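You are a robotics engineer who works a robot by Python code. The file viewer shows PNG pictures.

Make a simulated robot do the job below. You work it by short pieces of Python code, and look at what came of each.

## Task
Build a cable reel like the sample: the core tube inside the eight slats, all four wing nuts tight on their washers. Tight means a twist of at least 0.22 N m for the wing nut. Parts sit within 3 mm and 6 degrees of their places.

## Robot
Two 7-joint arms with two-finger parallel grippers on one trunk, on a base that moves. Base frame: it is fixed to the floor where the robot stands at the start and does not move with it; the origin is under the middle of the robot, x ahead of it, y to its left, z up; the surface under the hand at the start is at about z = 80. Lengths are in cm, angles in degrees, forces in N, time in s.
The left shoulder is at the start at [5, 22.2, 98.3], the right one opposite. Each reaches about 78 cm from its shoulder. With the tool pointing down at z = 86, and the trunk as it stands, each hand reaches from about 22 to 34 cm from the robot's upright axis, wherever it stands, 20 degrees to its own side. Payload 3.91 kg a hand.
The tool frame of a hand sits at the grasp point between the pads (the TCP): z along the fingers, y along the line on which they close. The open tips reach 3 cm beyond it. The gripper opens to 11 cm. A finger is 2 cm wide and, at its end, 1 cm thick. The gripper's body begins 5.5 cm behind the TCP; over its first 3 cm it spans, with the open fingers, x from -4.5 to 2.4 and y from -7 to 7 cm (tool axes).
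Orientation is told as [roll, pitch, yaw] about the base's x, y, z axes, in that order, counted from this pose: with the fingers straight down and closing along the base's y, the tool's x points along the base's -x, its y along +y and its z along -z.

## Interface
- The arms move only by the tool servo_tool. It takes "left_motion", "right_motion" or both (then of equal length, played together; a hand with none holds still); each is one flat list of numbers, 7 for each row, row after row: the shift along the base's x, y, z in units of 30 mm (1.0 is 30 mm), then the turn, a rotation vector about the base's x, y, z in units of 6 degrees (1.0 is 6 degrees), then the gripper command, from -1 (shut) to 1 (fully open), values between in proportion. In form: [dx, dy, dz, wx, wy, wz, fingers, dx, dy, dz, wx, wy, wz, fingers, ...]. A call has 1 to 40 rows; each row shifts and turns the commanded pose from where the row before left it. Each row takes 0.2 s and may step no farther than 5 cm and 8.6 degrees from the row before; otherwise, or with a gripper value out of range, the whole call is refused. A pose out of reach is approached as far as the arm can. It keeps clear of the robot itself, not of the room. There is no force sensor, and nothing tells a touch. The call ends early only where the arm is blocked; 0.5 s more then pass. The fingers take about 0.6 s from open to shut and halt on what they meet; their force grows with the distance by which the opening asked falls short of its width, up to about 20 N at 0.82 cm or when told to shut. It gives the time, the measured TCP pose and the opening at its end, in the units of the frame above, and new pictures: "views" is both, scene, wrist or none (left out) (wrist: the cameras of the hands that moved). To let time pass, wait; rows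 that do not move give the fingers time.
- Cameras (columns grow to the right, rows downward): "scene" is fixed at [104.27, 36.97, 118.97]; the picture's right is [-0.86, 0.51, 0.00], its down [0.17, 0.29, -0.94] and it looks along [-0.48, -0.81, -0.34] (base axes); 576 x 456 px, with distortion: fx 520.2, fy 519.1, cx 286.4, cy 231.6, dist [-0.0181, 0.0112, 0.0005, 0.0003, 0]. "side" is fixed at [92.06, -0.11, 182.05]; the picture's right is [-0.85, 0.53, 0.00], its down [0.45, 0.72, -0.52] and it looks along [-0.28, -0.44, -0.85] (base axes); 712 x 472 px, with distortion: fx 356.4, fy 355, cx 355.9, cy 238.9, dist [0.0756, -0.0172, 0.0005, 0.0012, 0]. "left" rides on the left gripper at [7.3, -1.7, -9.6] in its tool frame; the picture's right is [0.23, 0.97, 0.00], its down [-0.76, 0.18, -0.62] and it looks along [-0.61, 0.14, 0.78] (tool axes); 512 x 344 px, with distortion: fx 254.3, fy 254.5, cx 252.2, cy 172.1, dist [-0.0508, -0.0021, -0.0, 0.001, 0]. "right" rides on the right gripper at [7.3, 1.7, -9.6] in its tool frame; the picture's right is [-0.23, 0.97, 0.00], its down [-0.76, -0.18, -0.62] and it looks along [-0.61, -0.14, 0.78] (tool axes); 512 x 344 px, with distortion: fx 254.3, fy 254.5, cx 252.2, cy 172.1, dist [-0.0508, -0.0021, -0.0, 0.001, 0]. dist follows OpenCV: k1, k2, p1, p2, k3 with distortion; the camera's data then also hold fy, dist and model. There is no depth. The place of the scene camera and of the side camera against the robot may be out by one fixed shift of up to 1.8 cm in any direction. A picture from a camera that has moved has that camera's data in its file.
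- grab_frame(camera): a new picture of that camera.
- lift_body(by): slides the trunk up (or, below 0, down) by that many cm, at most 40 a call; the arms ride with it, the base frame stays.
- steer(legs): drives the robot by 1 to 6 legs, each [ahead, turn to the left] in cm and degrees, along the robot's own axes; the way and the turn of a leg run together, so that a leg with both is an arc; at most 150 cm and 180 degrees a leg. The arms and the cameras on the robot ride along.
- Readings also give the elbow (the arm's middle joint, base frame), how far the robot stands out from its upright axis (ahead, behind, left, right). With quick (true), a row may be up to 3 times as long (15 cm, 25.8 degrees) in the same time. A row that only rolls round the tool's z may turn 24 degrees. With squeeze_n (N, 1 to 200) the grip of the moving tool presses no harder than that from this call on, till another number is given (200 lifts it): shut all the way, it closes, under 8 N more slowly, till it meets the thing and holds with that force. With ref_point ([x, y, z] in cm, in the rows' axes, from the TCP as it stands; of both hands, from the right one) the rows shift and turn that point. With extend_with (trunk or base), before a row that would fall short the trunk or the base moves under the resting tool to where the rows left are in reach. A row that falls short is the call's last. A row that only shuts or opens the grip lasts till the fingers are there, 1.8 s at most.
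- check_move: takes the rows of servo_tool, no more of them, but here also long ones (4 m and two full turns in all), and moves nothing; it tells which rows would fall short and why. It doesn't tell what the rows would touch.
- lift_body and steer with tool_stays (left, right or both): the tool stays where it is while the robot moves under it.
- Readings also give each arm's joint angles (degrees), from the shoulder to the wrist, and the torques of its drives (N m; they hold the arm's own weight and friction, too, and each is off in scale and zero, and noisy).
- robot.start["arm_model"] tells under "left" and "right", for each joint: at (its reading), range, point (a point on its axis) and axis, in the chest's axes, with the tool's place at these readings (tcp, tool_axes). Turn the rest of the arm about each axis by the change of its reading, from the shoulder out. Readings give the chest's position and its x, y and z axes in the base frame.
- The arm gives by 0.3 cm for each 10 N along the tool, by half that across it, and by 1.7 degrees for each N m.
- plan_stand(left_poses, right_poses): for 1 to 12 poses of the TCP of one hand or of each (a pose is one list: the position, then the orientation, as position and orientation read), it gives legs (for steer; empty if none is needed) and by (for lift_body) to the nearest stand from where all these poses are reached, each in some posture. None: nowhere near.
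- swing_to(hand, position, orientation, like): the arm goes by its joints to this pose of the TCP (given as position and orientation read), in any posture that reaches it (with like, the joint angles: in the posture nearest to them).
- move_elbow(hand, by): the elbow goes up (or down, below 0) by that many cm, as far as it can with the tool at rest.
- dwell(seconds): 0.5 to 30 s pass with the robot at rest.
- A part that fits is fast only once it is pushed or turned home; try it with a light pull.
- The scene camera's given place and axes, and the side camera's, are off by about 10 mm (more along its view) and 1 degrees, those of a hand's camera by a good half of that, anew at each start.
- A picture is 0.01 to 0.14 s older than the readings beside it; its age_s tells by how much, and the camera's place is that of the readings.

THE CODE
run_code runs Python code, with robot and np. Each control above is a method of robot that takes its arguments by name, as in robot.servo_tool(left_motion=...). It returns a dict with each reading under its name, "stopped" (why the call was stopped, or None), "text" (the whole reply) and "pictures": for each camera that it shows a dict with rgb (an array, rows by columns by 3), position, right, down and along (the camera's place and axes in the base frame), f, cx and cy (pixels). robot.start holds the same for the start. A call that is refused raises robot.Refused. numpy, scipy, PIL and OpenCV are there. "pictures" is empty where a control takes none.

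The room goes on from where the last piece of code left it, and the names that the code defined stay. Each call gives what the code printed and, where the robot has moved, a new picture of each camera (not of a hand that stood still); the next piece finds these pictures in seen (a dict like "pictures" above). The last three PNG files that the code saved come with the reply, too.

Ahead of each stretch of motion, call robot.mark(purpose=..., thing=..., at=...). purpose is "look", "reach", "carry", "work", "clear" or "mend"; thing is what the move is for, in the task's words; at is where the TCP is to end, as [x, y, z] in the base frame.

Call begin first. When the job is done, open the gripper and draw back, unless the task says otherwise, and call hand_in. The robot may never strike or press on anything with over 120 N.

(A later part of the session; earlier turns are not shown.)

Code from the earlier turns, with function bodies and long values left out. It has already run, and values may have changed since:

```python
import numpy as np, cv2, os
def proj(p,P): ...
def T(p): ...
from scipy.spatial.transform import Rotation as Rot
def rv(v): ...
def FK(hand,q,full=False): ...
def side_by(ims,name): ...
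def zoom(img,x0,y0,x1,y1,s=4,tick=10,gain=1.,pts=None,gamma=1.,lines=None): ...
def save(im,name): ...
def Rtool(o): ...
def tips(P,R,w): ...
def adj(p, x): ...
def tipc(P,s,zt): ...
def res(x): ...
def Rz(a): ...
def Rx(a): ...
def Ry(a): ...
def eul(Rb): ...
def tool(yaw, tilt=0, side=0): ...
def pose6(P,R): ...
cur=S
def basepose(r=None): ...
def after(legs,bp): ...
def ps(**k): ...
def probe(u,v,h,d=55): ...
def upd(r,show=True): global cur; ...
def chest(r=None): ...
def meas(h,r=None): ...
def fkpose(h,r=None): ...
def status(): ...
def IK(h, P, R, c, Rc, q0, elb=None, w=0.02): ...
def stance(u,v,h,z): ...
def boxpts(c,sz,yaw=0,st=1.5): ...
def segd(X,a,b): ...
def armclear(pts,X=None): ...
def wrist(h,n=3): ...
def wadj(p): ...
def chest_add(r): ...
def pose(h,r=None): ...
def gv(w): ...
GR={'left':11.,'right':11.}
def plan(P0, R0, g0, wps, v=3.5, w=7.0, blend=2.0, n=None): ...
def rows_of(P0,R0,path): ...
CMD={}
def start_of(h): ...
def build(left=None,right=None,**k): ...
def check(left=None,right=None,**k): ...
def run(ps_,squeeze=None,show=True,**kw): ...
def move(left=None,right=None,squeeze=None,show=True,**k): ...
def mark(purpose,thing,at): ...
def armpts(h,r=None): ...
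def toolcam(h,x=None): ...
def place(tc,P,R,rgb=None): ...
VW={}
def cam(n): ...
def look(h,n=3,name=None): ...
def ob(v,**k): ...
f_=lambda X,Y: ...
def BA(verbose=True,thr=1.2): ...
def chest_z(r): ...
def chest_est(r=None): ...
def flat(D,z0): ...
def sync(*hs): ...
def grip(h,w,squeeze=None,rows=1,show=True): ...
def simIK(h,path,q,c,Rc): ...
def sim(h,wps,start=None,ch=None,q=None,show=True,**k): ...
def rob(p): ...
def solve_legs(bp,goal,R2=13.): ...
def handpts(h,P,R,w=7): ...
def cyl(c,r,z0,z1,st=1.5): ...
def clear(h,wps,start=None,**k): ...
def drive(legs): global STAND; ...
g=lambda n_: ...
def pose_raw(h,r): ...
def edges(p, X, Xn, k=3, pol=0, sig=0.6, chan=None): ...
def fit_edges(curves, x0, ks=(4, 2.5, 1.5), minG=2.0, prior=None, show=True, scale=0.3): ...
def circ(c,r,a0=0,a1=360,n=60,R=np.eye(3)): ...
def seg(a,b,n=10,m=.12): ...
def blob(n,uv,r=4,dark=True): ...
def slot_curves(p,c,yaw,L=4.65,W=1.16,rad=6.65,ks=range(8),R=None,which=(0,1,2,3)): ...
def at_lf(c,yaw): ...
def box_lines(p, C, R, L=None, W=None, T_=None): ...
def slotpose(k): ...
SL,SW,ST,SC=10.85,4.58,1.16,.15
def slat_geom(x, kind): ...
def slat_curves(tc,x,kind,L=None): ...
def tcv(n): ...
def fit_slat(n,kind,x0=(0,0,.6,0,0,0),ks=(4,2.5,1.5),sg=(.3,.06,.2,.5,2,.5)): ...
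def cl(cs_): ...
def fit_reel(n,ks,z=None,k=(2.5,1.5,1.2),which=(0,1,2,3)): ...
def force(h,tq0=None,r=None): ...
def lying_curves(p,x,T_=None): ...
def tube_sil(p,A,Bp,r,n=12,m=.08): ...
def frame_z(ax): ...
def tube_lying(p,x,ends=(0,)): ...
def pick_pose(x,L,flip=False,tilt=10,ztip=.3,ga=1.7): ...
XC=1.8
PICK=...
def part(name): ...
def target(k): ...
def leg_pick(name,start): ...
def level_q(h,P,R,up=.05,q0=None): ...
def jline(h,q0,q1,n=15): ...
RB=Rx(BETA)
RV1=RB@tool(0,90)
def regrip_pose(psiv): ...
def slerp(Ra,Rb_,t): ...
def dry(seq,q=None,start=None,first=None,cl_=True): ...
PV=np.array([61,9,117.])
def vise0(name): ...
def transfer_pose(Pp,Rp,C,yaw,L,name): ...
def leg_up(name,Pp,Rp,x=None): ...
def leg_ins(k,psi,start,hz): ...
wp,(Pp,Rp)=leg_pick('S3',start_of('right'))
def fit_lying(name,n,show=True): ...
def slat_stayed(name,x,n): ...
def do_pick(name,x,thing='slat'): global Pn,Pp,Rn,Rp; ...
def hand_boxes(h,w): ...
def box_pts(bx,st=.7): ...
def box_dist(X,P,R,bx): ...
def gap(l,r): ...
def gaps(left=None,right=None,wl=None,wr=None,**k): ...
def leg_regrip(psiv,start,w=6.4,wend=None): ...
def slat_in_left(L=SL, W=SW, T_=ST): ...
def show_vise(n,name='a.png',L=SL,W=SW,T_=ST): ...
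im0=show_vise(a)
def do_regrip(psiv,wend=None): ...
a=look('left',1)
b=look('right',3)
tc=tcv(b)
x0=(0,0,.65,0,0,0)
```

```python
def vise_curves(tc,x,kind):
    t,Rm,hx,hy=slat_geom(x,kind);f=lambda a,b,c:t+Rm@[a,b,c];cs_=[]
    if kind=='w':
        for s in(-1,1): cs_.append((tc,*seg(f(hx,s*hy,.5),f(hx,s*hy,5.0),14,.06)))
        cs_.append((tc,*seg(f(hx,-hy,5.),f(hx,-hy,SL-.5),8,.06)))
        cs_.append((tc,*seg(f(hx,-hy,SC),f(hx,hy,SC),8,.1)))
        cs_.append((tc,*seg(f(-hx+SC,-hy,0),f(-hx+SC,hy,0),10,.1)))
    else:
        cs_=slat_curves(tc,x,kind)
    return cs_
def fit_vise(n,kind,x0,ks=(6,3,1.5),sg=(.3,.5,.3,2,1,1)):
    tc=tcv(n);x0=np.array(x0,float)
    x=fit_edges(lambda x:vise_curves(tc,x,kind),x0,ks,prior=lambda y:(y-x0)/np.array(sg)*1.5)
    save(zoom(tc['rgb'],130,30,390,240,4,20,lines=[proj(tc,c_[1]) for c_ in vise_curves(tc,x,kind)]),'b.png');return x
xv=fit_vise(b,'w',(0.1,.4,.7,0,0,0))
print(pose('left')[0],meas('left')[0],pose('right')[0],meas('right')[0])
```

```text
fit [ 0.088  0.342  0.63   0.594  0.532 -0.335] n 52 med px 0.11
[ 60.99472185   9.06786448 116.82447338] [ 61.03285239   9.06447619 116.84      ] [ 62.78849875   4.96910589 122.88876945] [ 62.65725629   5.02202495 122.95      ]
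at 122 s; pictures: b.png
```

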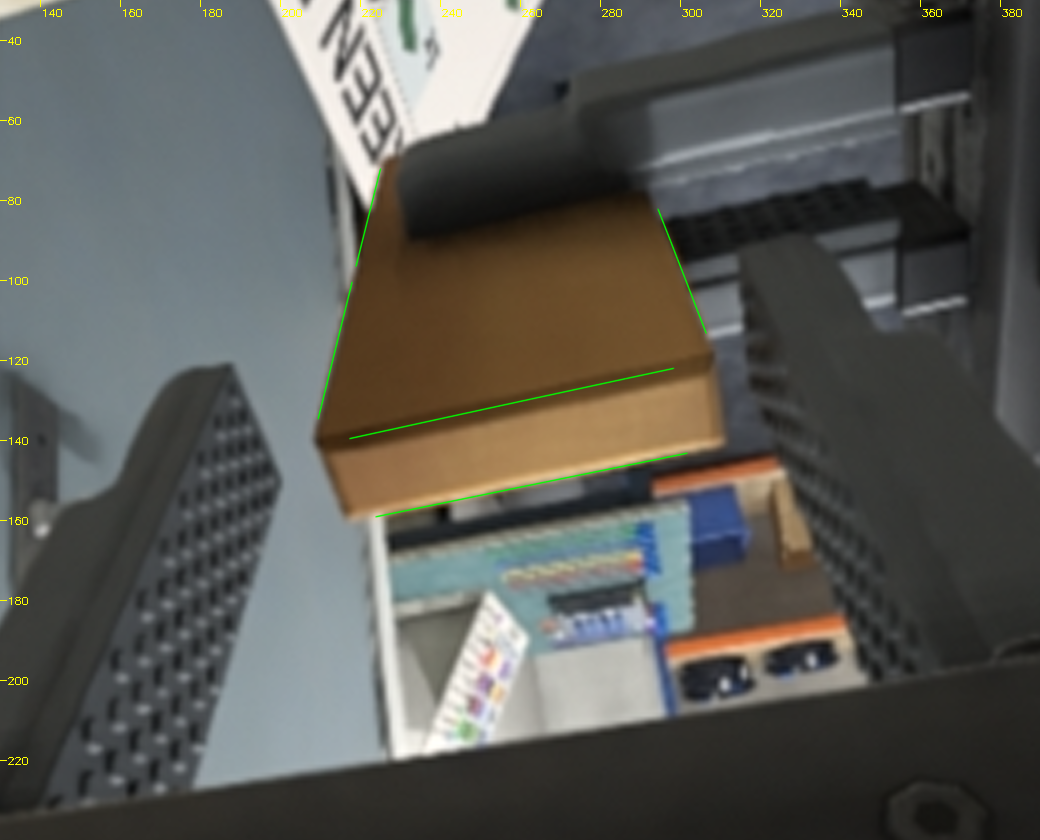

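```python
def do_pick(name,x,thing='slat'):
    global Pp,Rp,Pn,Rn
    x_,L,zc,zt=part(name);flip,tilt=PICK[name];Pp,Rp=pick_pose(x,L,flip,tilt,zt)
    e=pose('right')[0]-start_of('right')[0];e[2]=0
    mark('reach',thing,Pp);move(right=[(Pp-e,Rp,None,.7)])
    n=look('right',1);ok=slat_stayed(name,x,n)
    if not ok: raise RuntimeError('moved?')
    w=grip('right',0,squeeze=200)
    if abs(w-(3.7 if name=='tube' else 4.5))>.25: raise RuntimeError('width')
    Pp,Rp=pose('right');x=np.array(x,float);yv=Rp[:,1];x[:2]-=yv[:2]*((np.r_[x[:2],zc]-Pp)@yv)
    wp,(Pn,Rn)=leg_up(name,Pp,Rp,x)
    return wp
def take_over(xv,kind,k,psi,nxt,thing='slat',hz=None,wl=6.2):
    P,R=start_of('right');d=R@[xv[0] if kind!='x' else 0,xv[1],0]
    mark('carry',thing,target(k)+[0,0,13])
    if np.linalg.norm(d)>.1: move(right=[(P+d,R,None)],blend=1,show=False)
    w=grip('right',0,squeeze=200)
    grip('left',wl)
    wr=leg_ins(k,psi,start_of('right'),hz or xv[2]+SL)
    n_=len(plan(*start_of('right'),0,wr));ps=build(right=wr)
    if nxt:
        pl=plan(PV,RV1,GR['left'],[(PV,vise0(nxt),None)],w=8.5)
        pl=[(PV,RV1,GR['left'])]*4+pl;pl+=[pl[-1]]*(n_-len(pl));ps['left']=pl[:n_]
    return ps
ps=take_over(xv,'w',7,-45,'tube')
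print(len(ps['right']),[gap(a,(b[0],b[1],4.5)) for a,b in zip(ps['left'],ps['right'])][:8])
run(ps)
n=look('right',3);xs=fit_slat(n,'w',x0=(0,0,.63,0,0,0));c7,y7=fit_reel(n,(7,0,6))
def show_ins(n,xs,kind,c_,yaw,ks):
    p=cam(n);tc=tcv(n)
    ls=[proj(tc,c__[1]) for c__ in slat_curves(tc,xs,kind)]+[proj(p,c__[1]) for c__ in slot_curves(p,c_,yaw,4.62,1.23,6.6,ks)]
    side_by([zoom(p['rgb'],150,10,370,190,4,20,lines=ls,gamma=.8),zoom(p['rgb'],190,10,330,120,6,20,gamma=.7)],'a.png')
show_ins(n,xs,'w',c7,y7,(7,0,6))
```

```text
grip right 4.51 t 123.7 err [-0.01  0.17 -0.07]
  grip left 6.22 t 124.5 err [-0.01  0.07 -0.15]
28 [4.0, 3.9, 3.8, 4.4, 6.0, 8.3, 10.7, 13.3]
  r at [ 98.54 -23.62  95.26] err [-0.11  0.21 -0.07] [-0.2  0.   0. ] w 4.51 q [67.4, 90.7, -78.6, 61.5, 95.5, -80.4, 75.2] el [ 73.  -36.1 118.9]
  l at [ 60.94   9.   116.96] err [-0.06 -0.   -0.04] [ 0.1  0.  -0.2] w 6.22 q [105.8, 8.0, -107.9, 113.9, -12.5, -45.6, -8.1] el [ 20.7  25.9 126.5]
  t 130.5 rows 28 chest z 119.21
  fit [-0.056 -0.015  1.016  0.819  1.236  0.09 ] n 59 med px 0.18
  fit [ 93.854 -19.288  -0.351] n 55 med px 0.15
at 130 s; pictures: scene, right, left, side, a.png
```

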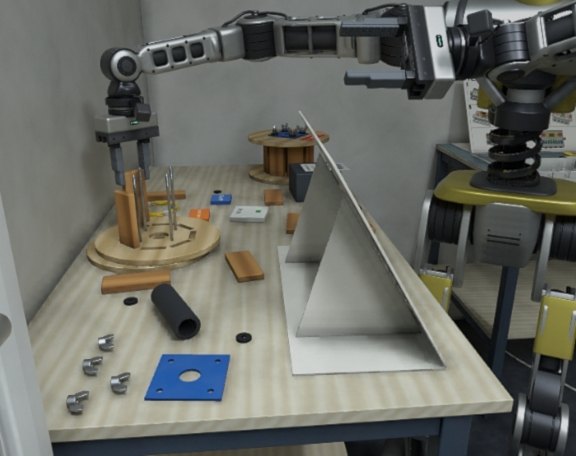

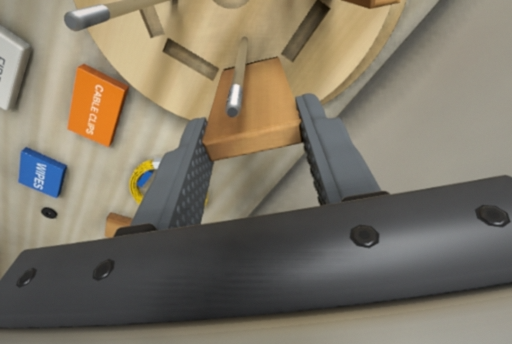

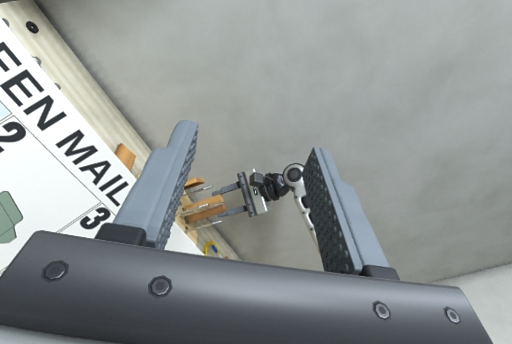

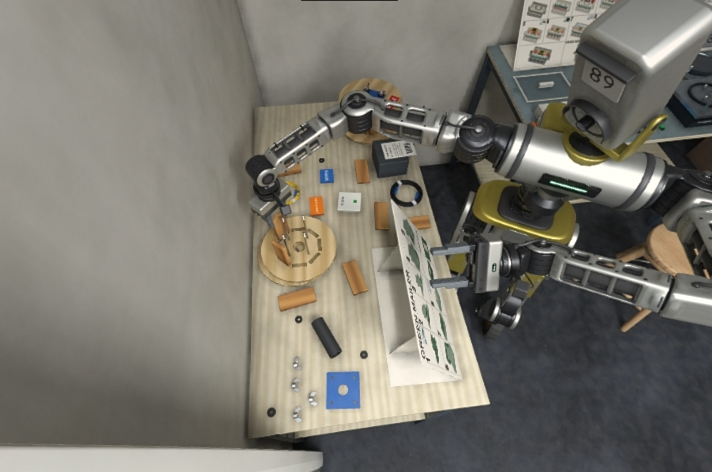

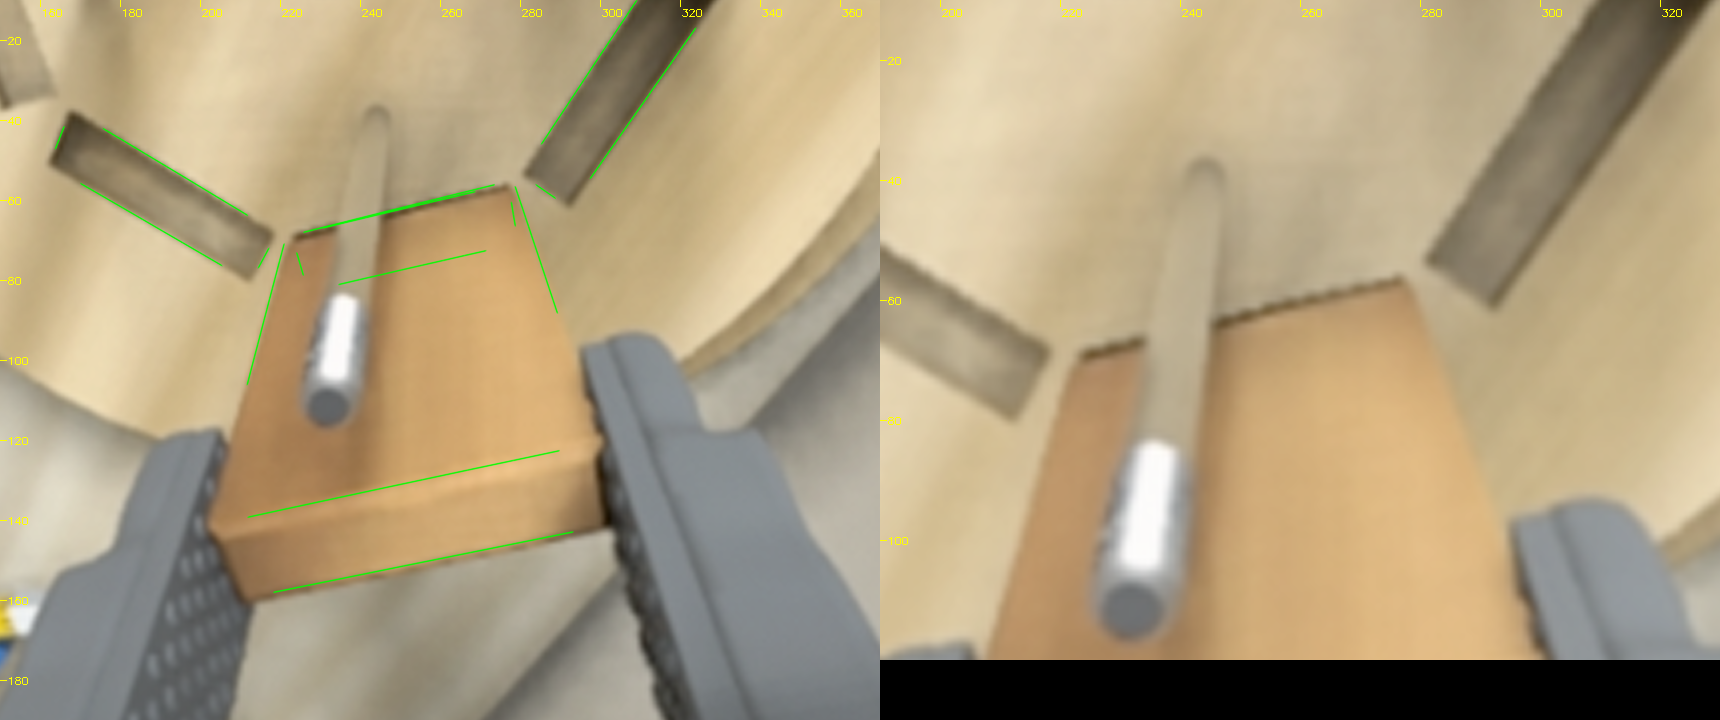

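```python
def fit_slat2(n,kind,x0,pol=-1,ks=(3,2,1.5),sg=(.15,.05,.08,.7,1.5,.5)):
    tc=tcv(n);x0=np.array(x0,float)
    def cv_(x):
        cs=slat_curves(tc,x,kind);cs[2]=(*cs[2],pol);return cs
    return fit_edges(cv_,x0,ks,prior=lambda y:(y-x0)/np.array(sg)*1.5)
def ins_err(n,xs,kind,c_,yaw,k):
    P,R=VW[n]['P'],VW[n]['R'];t,Rm,hx,hy=slat_geom(xs,kind);bot=P+R@(t+Rm@[0,0,SL]);Rs=R@Rm
    a=yaw+45*k;tg=c_+Rz(a)@[6.6,0,0]
    wv=Rs[:,1] if kind=='w' else Rs[:,0];ya=(np.degrees(np.arctan2(wv[1],wv[0]))-90-a+90)%180-90
    e=bot-tg;print('  bottom-slot: radial,tangential,z',(Rz(-a)@e).round(3),'yaw err',round(ya,2),'axis lean',np.degrees(Rz(-a)@-Rs[:,2])[:2].round(2))
    return bot,Rs,tg,ya
xs=fit_slat2(n,'w',(0,0,.63,.3,.5,0));c7,y7=fit_reel(n,(0,6))
show_ins(n,xs,'w',c7,y7,(7,0,6));bot,Rs,tg,ya=ins_err(n,xs,'w',c7,y7,7)
```

```text
fit [0.065 0.001 0.697 0.893 0.157 0.009] n 59 med px 0.11
  fit [ 93.856 -19.291  -0.359] n 46 med px 0.12
  bottom-slot: radial,tangential,z [-0.301  0.097  1.367] yaw err 0.38 axis lean [0.05 1.02]
at 130 s; pictures: a.png
```

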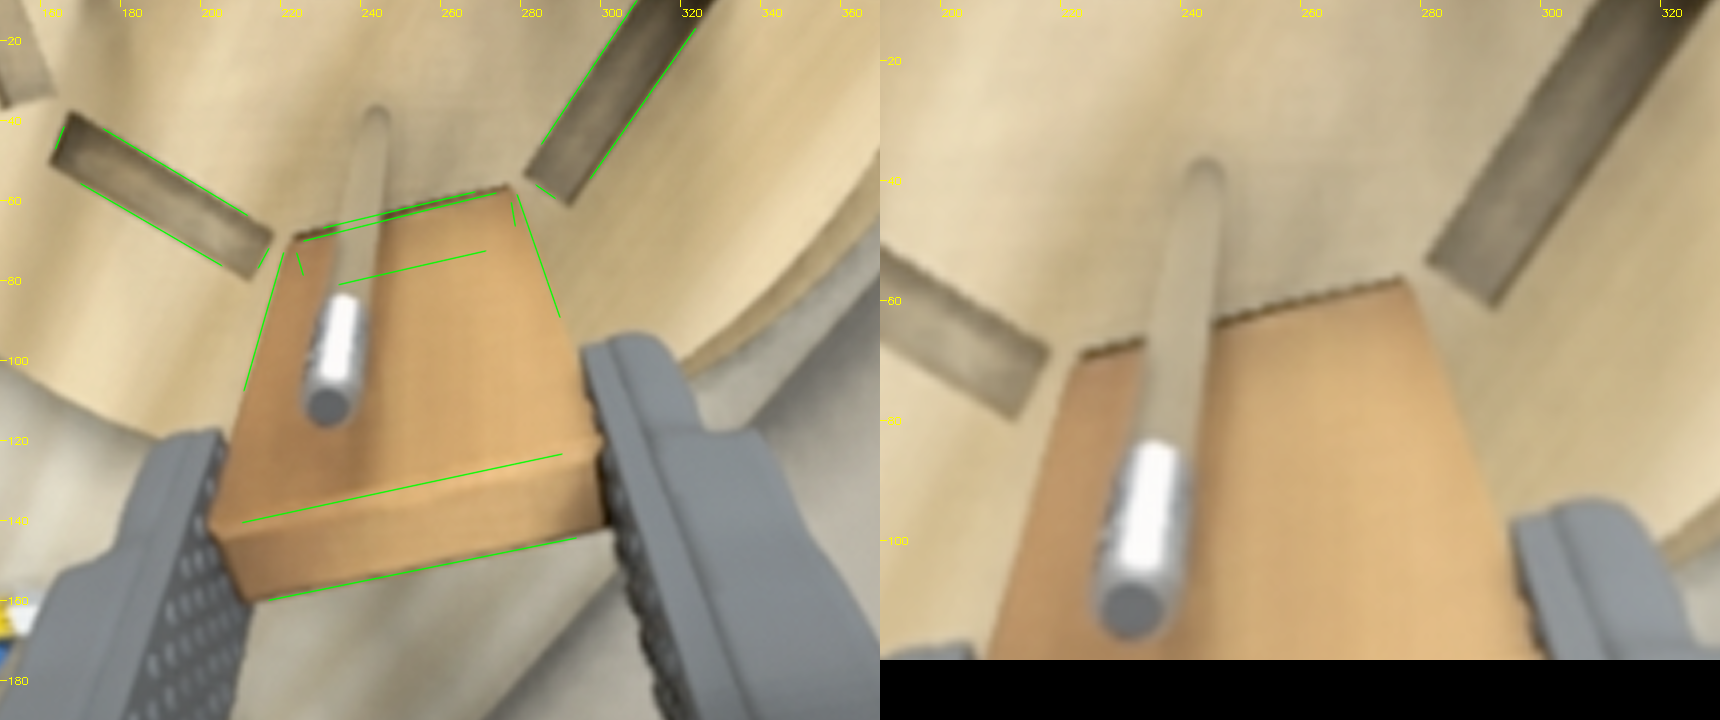

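```python
def align(n,bot,Rs,tg,ya,dz,rot=True):
    P,R=VW[n]['P'],VW[n]['R'];Pc,Rc_=start_of('right')
    ax=-Rs[:,2];dR=Rz(-ya)@rv(np.cross(ax,[0,0,1])) if rot else np.eye(3)
    Pd=tg+[0,0,dz]+dR@(P-bot)
    return Pc+(Pd-P),dR@Rc_
Pd,Rd=align(n,bot,Rs,tg,ya,.3)
mark('carry','slat',Pd-[0,0,.9])
move(right=[(Pd,Rd,None,.25)])
tq0=np.array(cur['right_joint torques'])
n=look('right',3);xs=fit_slat2(n,'w',xs,pol=0,ks=(1.5,1.2));c7,y7=fit_reel(n,(0,6))
show_ins(n,xs,'w',c7,y7,(0,6));bot,Rs,tg,ya=ins_err(n,xs,'w',c7,y7,7)
```

```text
r at [ 98.54 -24.21  94.29] err [-0.1   0.05  0.02] [-0.4  0.3  0.3] w 4.51 q [66.0, 91.4, -79.9, 61.7, 97.2, -77.5, 74.5] el [ 72.8 -36.6 119.3]
  t 131.5 rows 4 chest z 119.21
  fit [ 0.05  -0.006  0.709  0.783  0.383 -0.059] n 57 med px 0.11
  fit [ 93.842 -19.319  -0.41 ] n 43 med px 0.14
  bottom-slot: radial,tangential,z [ 0.087 -0.13   0.38 ] yaw err 0.43 axis lean [0.23 0.23]
at 132 s; pictures: scene, right, side, a.png
```

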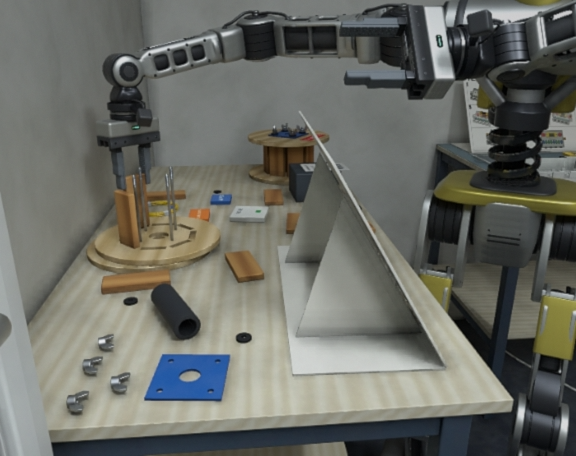

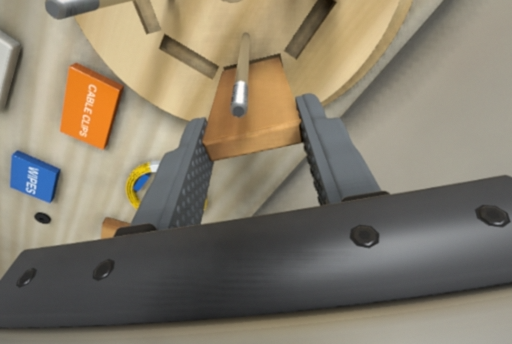

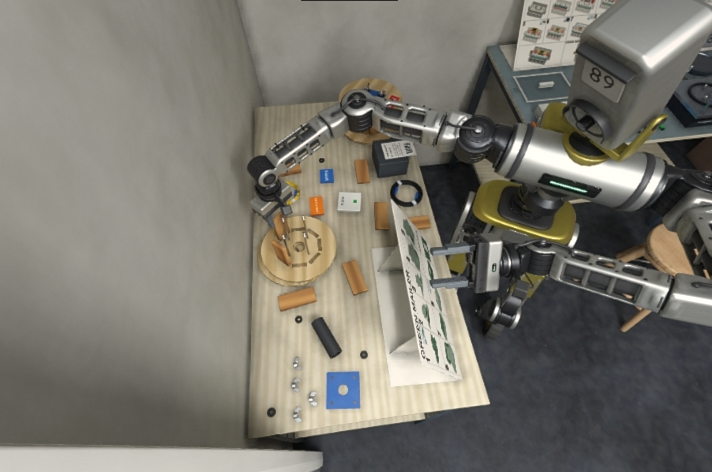

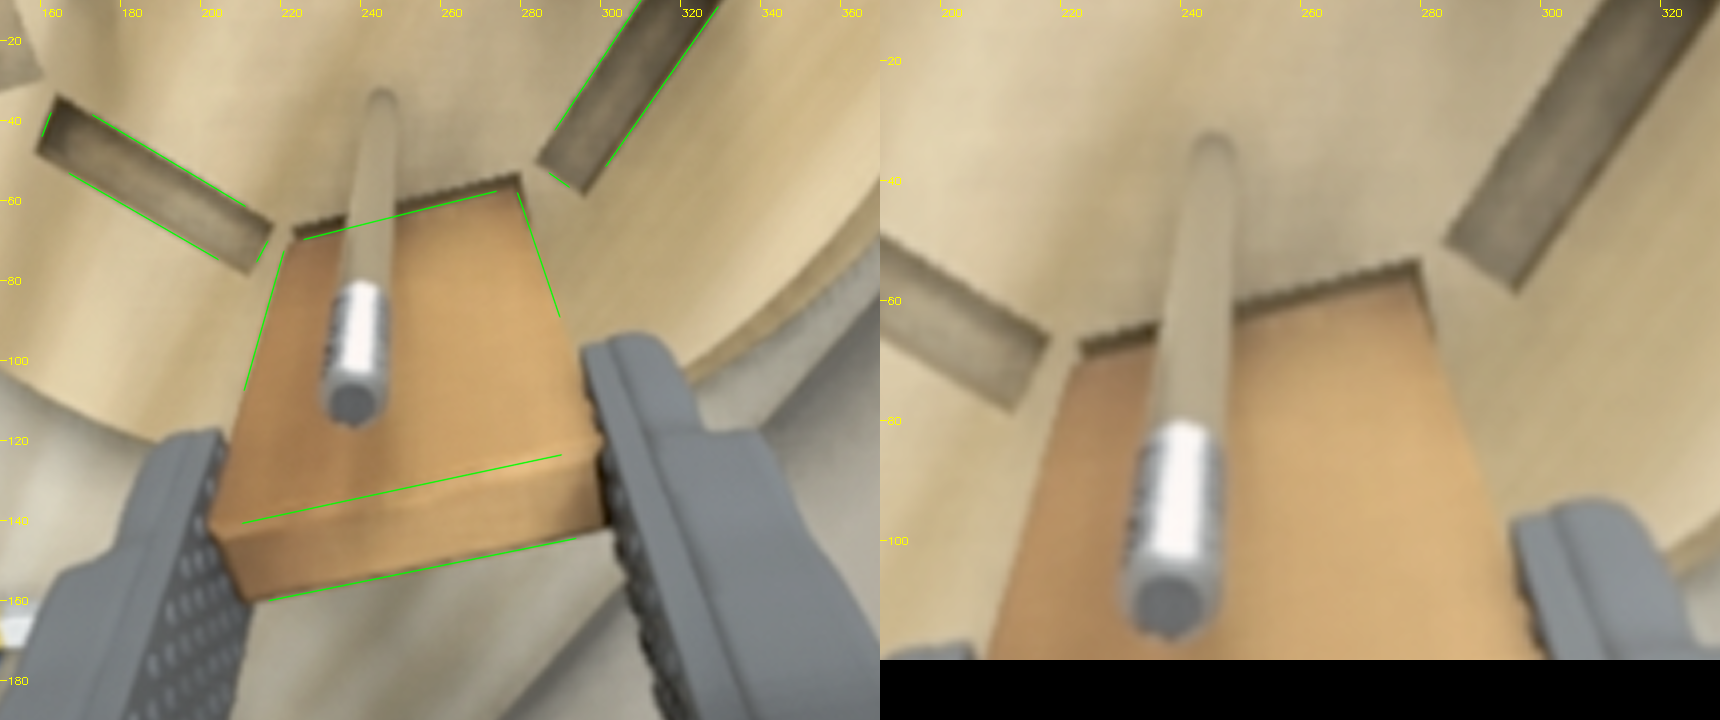

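```python
Pd,Rd=align(n,bot,Rs,tg,ya,.18,rot=False)
mark('work','slat',Pd-[0,0,.9])
move(right=[(Pd,Rd,None,.05),(Pd-[0,0,.88],Rd,None,.1)],blend=1)
print(force('right',tq0))
n=look('right',3);xs=fit_slat2(n,'w',xs,pol=0,ks=(1.5,1.2));c7,y7=fit_reel(n,(0,6))
show_ins(n,xs,'w',c7,y7,(0,6));bot,Rs,tg,ya=ins_err(n,xs,'w',c7,y7,7)
```

```text
r at [ 98.58 -24.01  93.46] err [-0.09  0.09  0.27] [-0.3  0.3  0. ] w 4.51 q [65.1, 90.7, -80.5, 61.1, 97.9, -76.1, 74.7] el [ 73.1 -35.9 118.8]
  t 132.9 rows 5 chest z 119.04
(array([-2.8, -1.9,  5.7]), array([-0.41, -1.95, -0.84,  0.2 ,  0.1 ,  0.54, -0.06]))
  fit [ 0.116  0.011  0.607  0.982 -0.364 -0.036] n 60 med px 0.11
  fit [ 93.866 -19.348  -0.293] n 45 med px 0.09
  bottom-slot: radial,tangential,z [ 0.004  0.019 -0.347] yaw err -0.02 axis lean [-0.47  0.38]
at 133 s; pictures: scene, right, side, a.png
```

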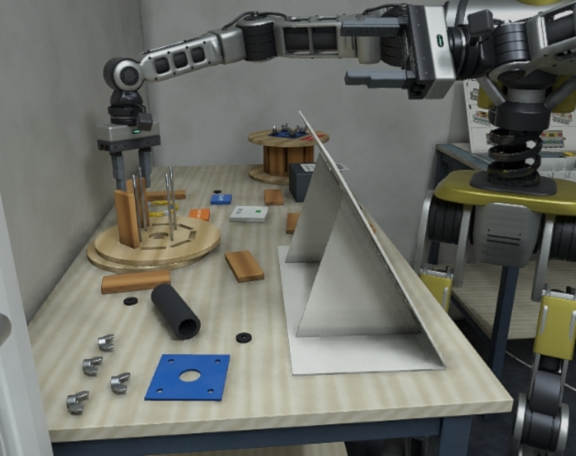

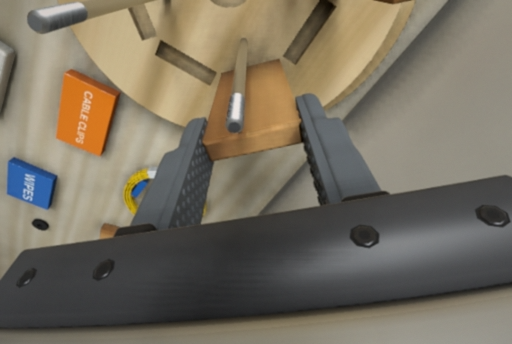

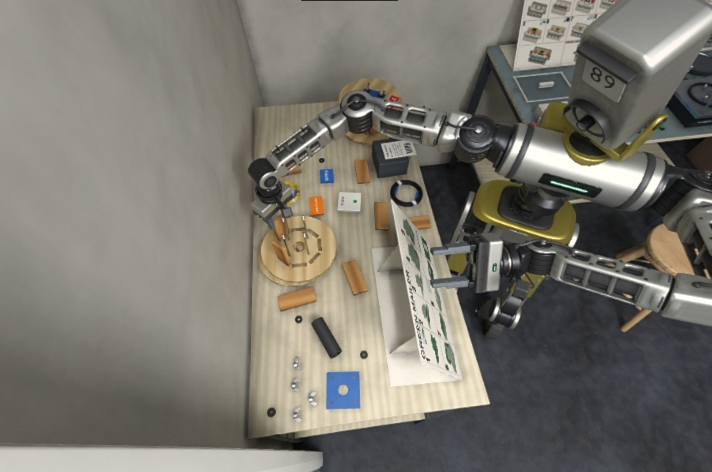

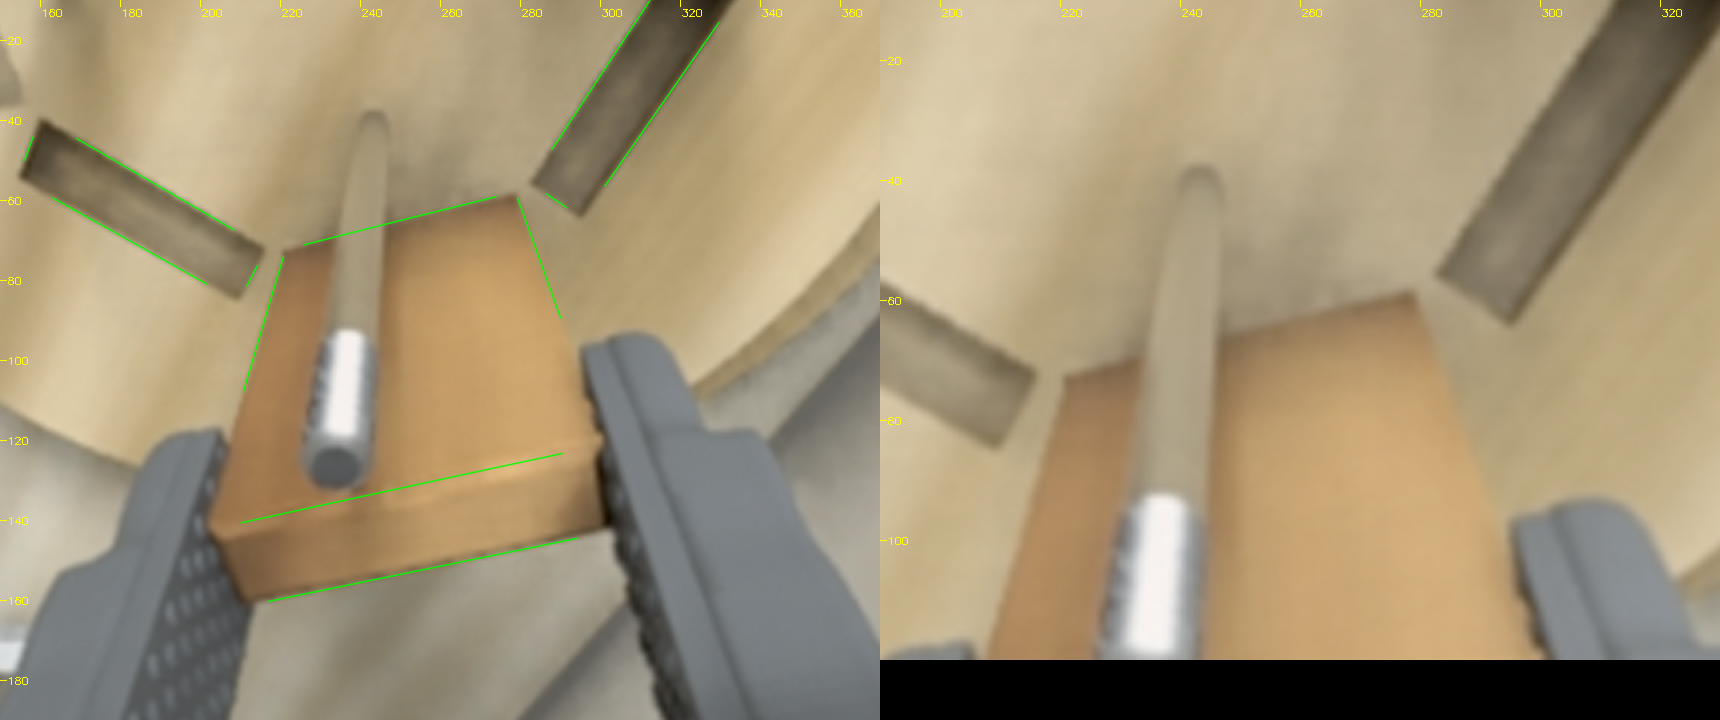

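```python
def release(w,thing='slat',up=.15):
    P,R=start_of('right');mark('clear',thing,[P[0],P[1],100.3])
    move(right=[(P+[0,0,up],R,None)],blend=1,show=False)
    grip('right',w)
def go_hover(name,thing='slat',wp=None):
    wp0,(Pp,Rp)=leg_pick(name,start_of('right'));wp=wp or wp0
    c_=clear('right',wp);q,st=sim('right',wp+[(Pp,Rp,None)]);r=check(right=wp)
    return wp,Pp
release(5.8)
wp,Pp=go_hover('tube')
```

```text
grip right 5.84 t 134.2 err [-0.16  0.16  0.02]
right {'sign': 16.4, 'dbox': 36.2, 'sample': 43.5, 'wall': 4.9, 'zmin': 85.4}
right 31 rows; end q [ 63.  52. -75.  52.  88. -70. -58.] maxerr 0.02 min [ 63.  52. -80.  52.  87. -89. -58.] max [ 75.  93. -71.  80.  98. -70.  75.] el [ 75. -18. 110.] sign 1.2
29 rows: every row is in reach
at 134 s; pictures: scene, right, side
```

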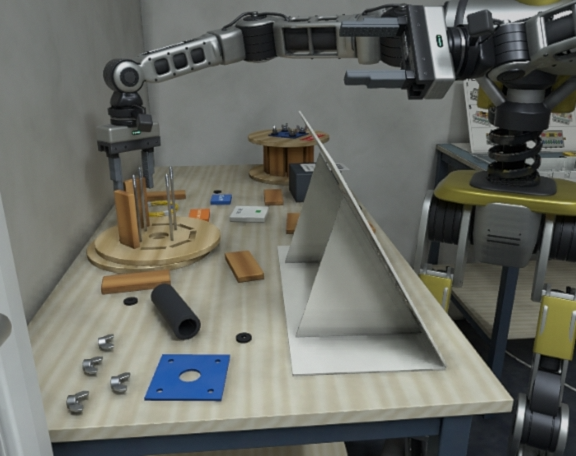

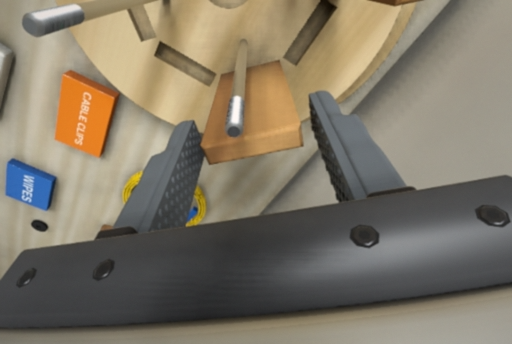

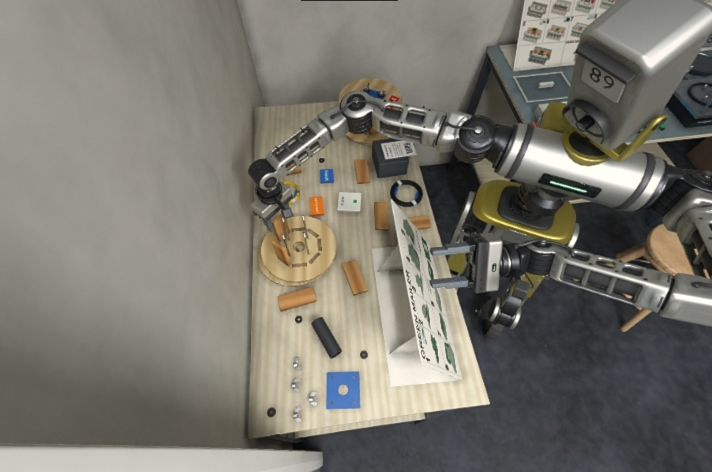

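```python
sim('right',wp)
mark('reach','core tube',Pp)
move(right=wp)
print('sign',armclear(armpts('right')))
n=look('right');x=fit_lying('tube',n)
Pp,Rp=pick_pose(x,11.,False,8,.5);sim('right',[(Pp,Rp,None)])
```

```text
right 29 rows; end q [ 67.  56. -75.  59.  88. -75. -54.] maxerr 0.02 min [ 66.  56. -80.  59.  87. -89. -54.] max [ 75.  93. -71.  80.  98. -75.  75.] el [ 75. -20. 113.] sign 3.2
  r at [89.23  7.02 88.53] err [-0.09  0.2   0.03] [ 0.3 -0.3  0.1] w 6.14 q [65.8, 55.6, -72.1, 59.2, 86.1, -76.0, -54.1] el [ 75.5 -19.6 112.1]
  t 140.4 rows 29 chest z 119.16
sign 2.9
  fit [ 87.548  10.564 114.567   1.867  10.92 ] n 46 med px 0.07
[ 87.56303495  10.62026772 114.78650733   1.87        11.        ] -> [ 87.55  10.56 114.57   1.87  10.92]
right 4 rows; end q [ 61.  52. -73.  53.  87. -71. -57.] maxerr 0.01 min [ 61.  52. -73.  53.  86. -76. -57.] max [ 65.  55. -72.  58.  87. -71. -55.] el [ 75. -18. 110.] sign 1.0
at 140 s; pictures: scene, right, side, a.png
```

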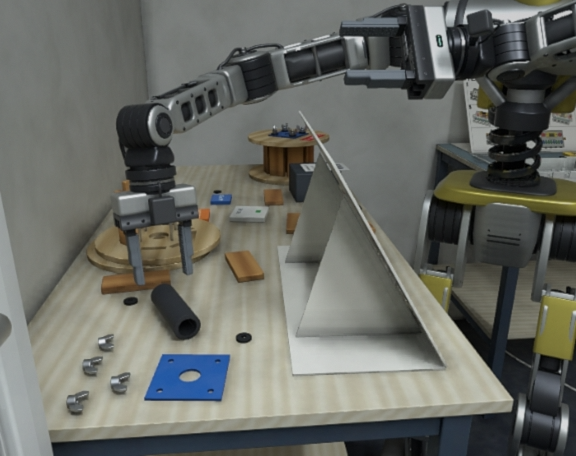

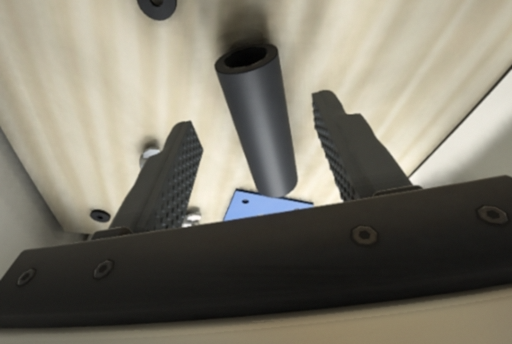

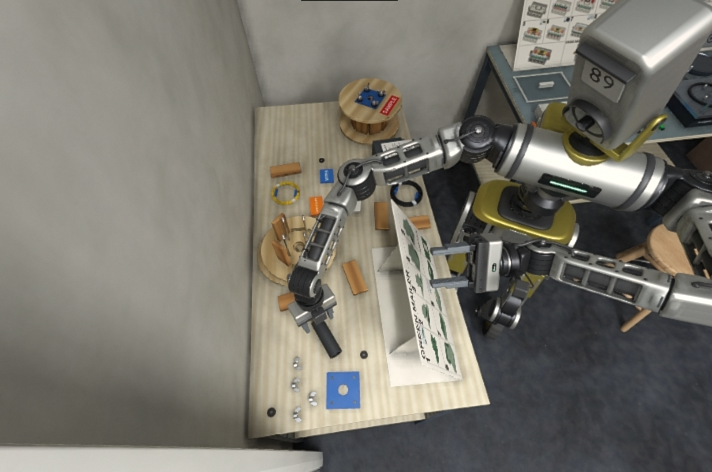

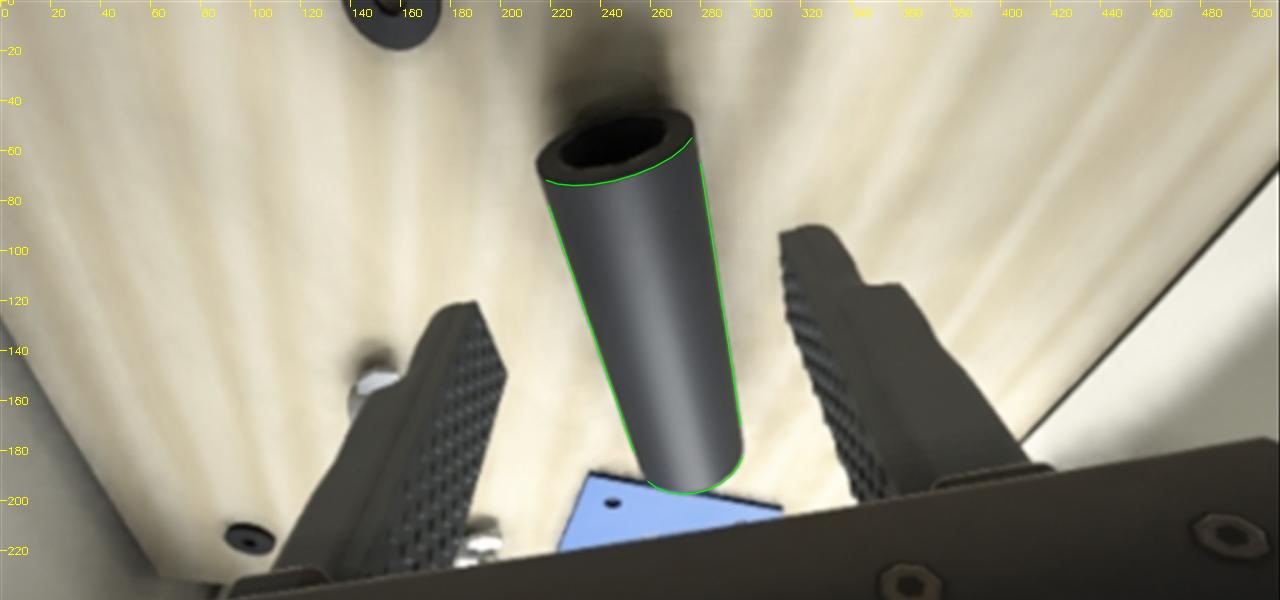

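```python
r=robot.move_elbow(hand='right',by=5);upd(r,False);chest_add(r);CMD.pop('right');sync('right')
print(T(r['right_elbow']),r['right_joint angles'],armclear(armpts('right')),pose('right')[0])
sim('right',[(Pp,Rp,None)])
wp=do_pick('tube',x,'core tube')
clear('right',wp);sim('right',wp+[(Pn,Rn,None)]);print(gaps(right=wp+[(Pn,Rn,None,.7)],wr=3.7)[-8:])
```

```text
[ 76.13485144 -18.38294309 117.01      ] [85.1, 55.4, -108.4, 59.0, 106.5, -64.3, -55.5] 6.2 [89.21231686  7.0481332  88.50173202]
right 4 rows; end q [  78.   52. -108.   52.  109.  -60.  -59.] maxerr 0.01 min [  78.   52. -108.   52.  107.  -64.  -59.] max [  84.   55. -108.   58.  109.  -60.  -56.] el [ 75. -17. 115.] sign 4.1
  r at [89.28  6.66 83.56] err [-0.01 -0.1   0.06] [-0.   0.2 -0.1] w 6.14 q [77.5, 52.1, -106.5, 52.6, 108.1, -60.2, -58.9] el [ 75.4 -17.1 114.7]
  t 143.1 rows 5 chest z 119.24
  side edges [(0.7, 41.5), (1.2, 28.2)]
  grip right 3.75 t 144.1 err [ 0.01 -0.07  0.08]
right {'sign': 5.7, 'dbox': 44.6, 'sample': 55.3, 'wall': 13.0, 'zmin': 81.0}
right 18 rows; end q [118.  89. -93. 142.  91. -64.  28.] maxerr 0.02 min [  78.   52. -107.   53.   91.  -84.  -58.] max [118.  91. -93. 142. 108. -61.  28.] el [ 73. -35. 120.] sign 4.3
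[10.3, 7.5, 5.1, 4.2, 3.5, 3.1, 2.1, 1.7]
at 144 s; pictures: scene, right, side
```

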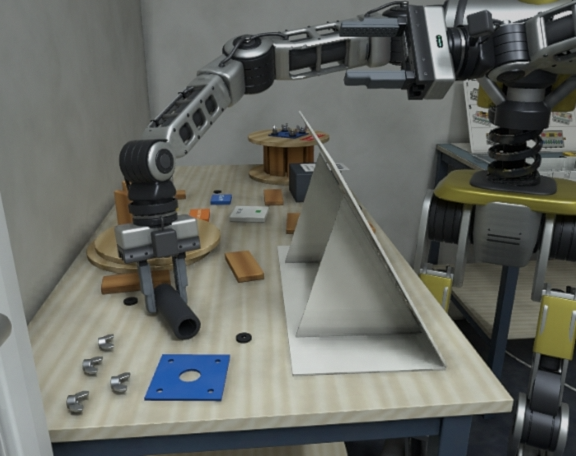

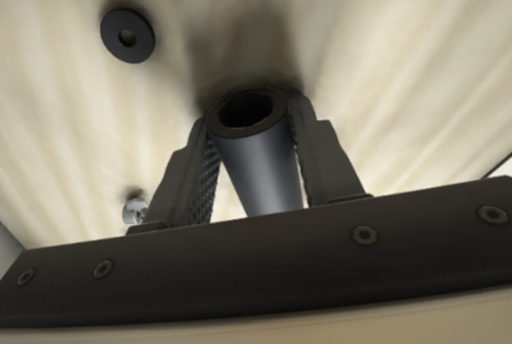

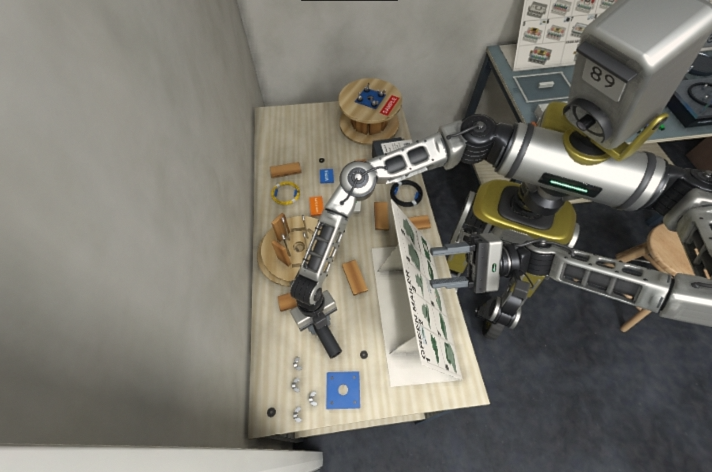

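```python
mark('carry','core tube',Pn)
move(right=wp)
def tube_in_left(n,dz=0):
    tc=tcv(n);A=np.array([-6.6,0,XC+dz]);Bp=np.array([4.4,0,XC+dz]);cs=tube_sil(tc,A,Bp,1.87,m=0)
    Fm=frame_z(np.array([1.,0,0]));cs.append((tc,*circ(Bp,1.87,0,360,24,Fm)))
    return zoom(tc['rgb'],130,10,390,290,3,20,lines=[proj(tc,c_[1]) for c_ in cs])
a=look('left',1);save(tube_in_left(a,6),'a.png')
```

```text
r at [ 68.66   3.64 115.14] err [-0.14 -0.1   0.08] [-0.1  0.2  0. ] w 3.75 q [113.0, 92.4, -90.3, 132.3, 95.7, -63.1, 13.1] el [ 72.4 -37.  119.9]
  t 147.8 rows 16 chest z 119.21
at 148 s; pictures: scene, right, side, a.png
```

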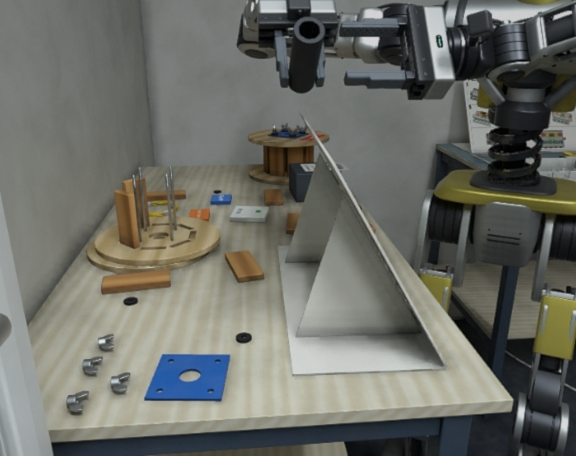

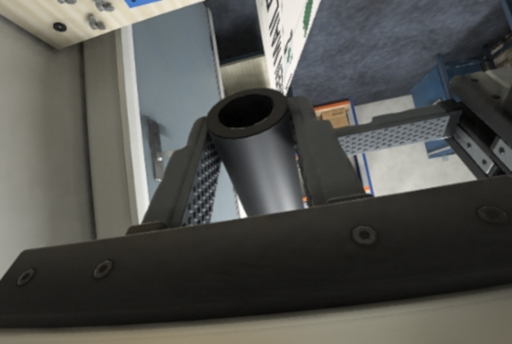

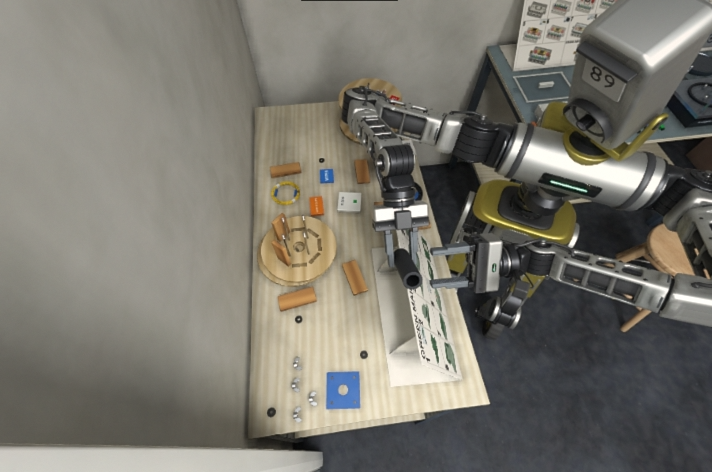

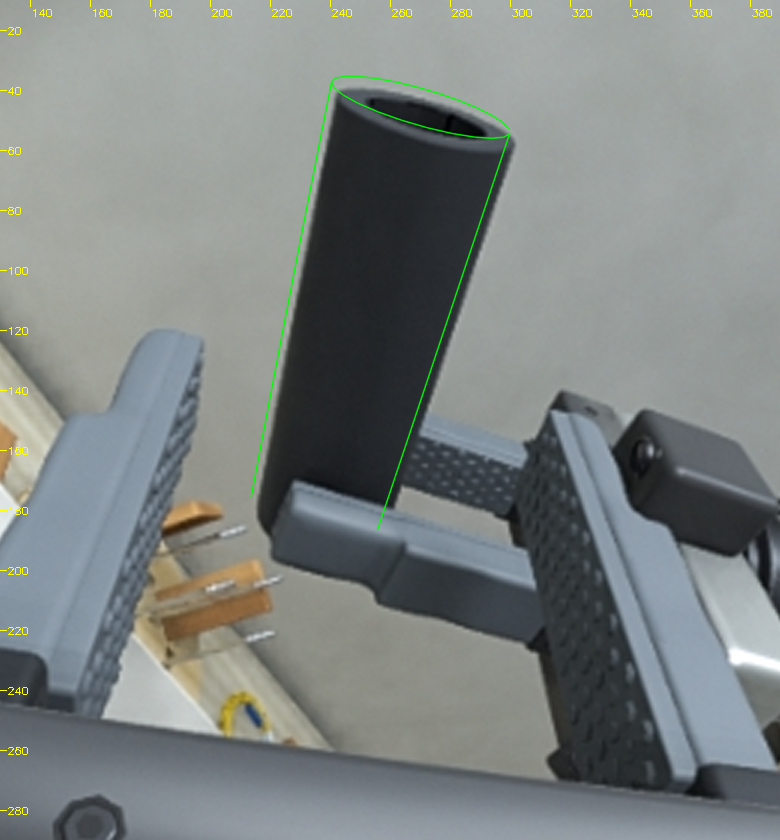

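```python
def leg_regrip(psiv,start,w=6.4,wend=None,tube=False):
    Pg,Rg=regrip_pose(psiv);P,R=start
    from scipy.spatial.transform import Slerp
    sl=Slerp([0,1],Rot.from_matrix([R,Rg]))
    if tube: return [(PV+RB@[XC,-5.9,5.3],sl(.25).as_matrix(),w),(PV+RB@[XC,-3.2,7.3],sl(.65).as_matrix(),w),(Pg,Rg,wend or w)]
    if psiv==90: return [(PV+RB@[XC,-3.9,6.3],sl(.5).as_matrix(),w),(Pg,Rg,wend or w)]
    return [(PV+RB@[XC,-5.2,7.5],sl(.12).as_matrix(),w),(PV+RB@[XC,-1.5,10.6],sl(.7).as_matrix(),w),(Pg-Rg[:,2]*2.6,Rg,wend or 4),(Pg,Rg,wend or 4)]
wr=leg_regrip(90,(Pn,Rn),6.,tube=True);pl=plan(PV,vise0('tube'),3.7,[(PV,RV1,None,1.28)]);pr=plan(Pn,Rn,6.,wr,n=len(pl))
g_=[gap(a,b) for a,b in zip(pl,pr)];print(g_)
assert min(g_)>1
mark('carry','core tube',Pn)
move(right=[(Pn+[0,.05,-.15],Rn,None,.7)])
grip('left',0)
grip('right',6.)
mark('reach','core tube',regrip_pose(90)[0])
move(left=[(PV,RV1,None,1.28)],right=leg_regrip(90,start_of('right'),6.,tube=True))
b=look('right',3);tc=tcv(b)
def tube_curves(tc,x,L=10.95,z0=.3,z1=None,bot=True):
    t=np.array(x[:3]);Rm=rv(np.radians([x[3],x[4],0]));ax=Rm[:,2]
    cs=tube_sil(tc,t+ax*z0,t+ax*(z1 or L),1.867,14,.03)
    cs.append((tc,*circ(t,1.867,-60,60,10,Rm)));cs.append((tc,*circ(t,1.867,120,240,10,Rm)))
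    if bot: cs.append((tc,*circ(t+ax*L,1.867,-55,55,12,Rm)))
    return cs
x0=np.array([0,0,.65,0,0])
xv=fit_edges(lambda x:tube_curves(tc,x,z1=5,bot=False),x0,(6,3,1.5),prior=lambda y:(y-x0)/[.3,.3,.3,1.5,1.5])
save(zoom(tc['rgb'],130,30,390,240,4,20,gamma=.7,lines=[proj(tc,c_[1]) for c_ in tube_curves(tc,xv)]),'b.png')
```

```text
[2.0, 2.6, 2.7, 2.9, 3.1, 3.2, 3.3, 3.3, 3.3, 3.3, 3.2, 3.2, 3.2]
  r at [ 62.74   3.74 114.95] err [-0.05 -0.06  0.04] [-0.   0.1  0.1] w 3.75 q [112.9, 88.7, -87.8, 142.3, 90.5, -64.0, 28.4] el [ 73.2 -35.3 120.2]
  t 149.3 rows 5 chest z 119.21
  grip left 3.73 t 150.4 err [-0.05  0.06 -0.06]
  grip right 6.04 t 151.2 err [-0.05 -0.06  0.03]
  l at [ 60.91   9.02 116.87] err [-0.09  0.02 -0.13] [-0.1 -0.  -0.1] w 3.73 q [72.1, 10.2, -79.5, 113.9, 1.6, -42.3, 35.0] el [ 19.4  25.9 110.7]
  r at [ 62.77   4.82 122.92] err [-0.03 -0.02 -0.02] [0.3 0.4 0.2] w 6.04 q [120.3, 72.7, -78.9, 126.2, 105.9, -84.4, 28.8] el [ 75.3 -28.6 125.5]
  t 154.2 rows 13 chest z 119.35
  fit [0.006 0.095 0.567 0.666 0.764] n 52 med px 0.2
at 154 s; pictures: scene, right, left, side, b.png
```

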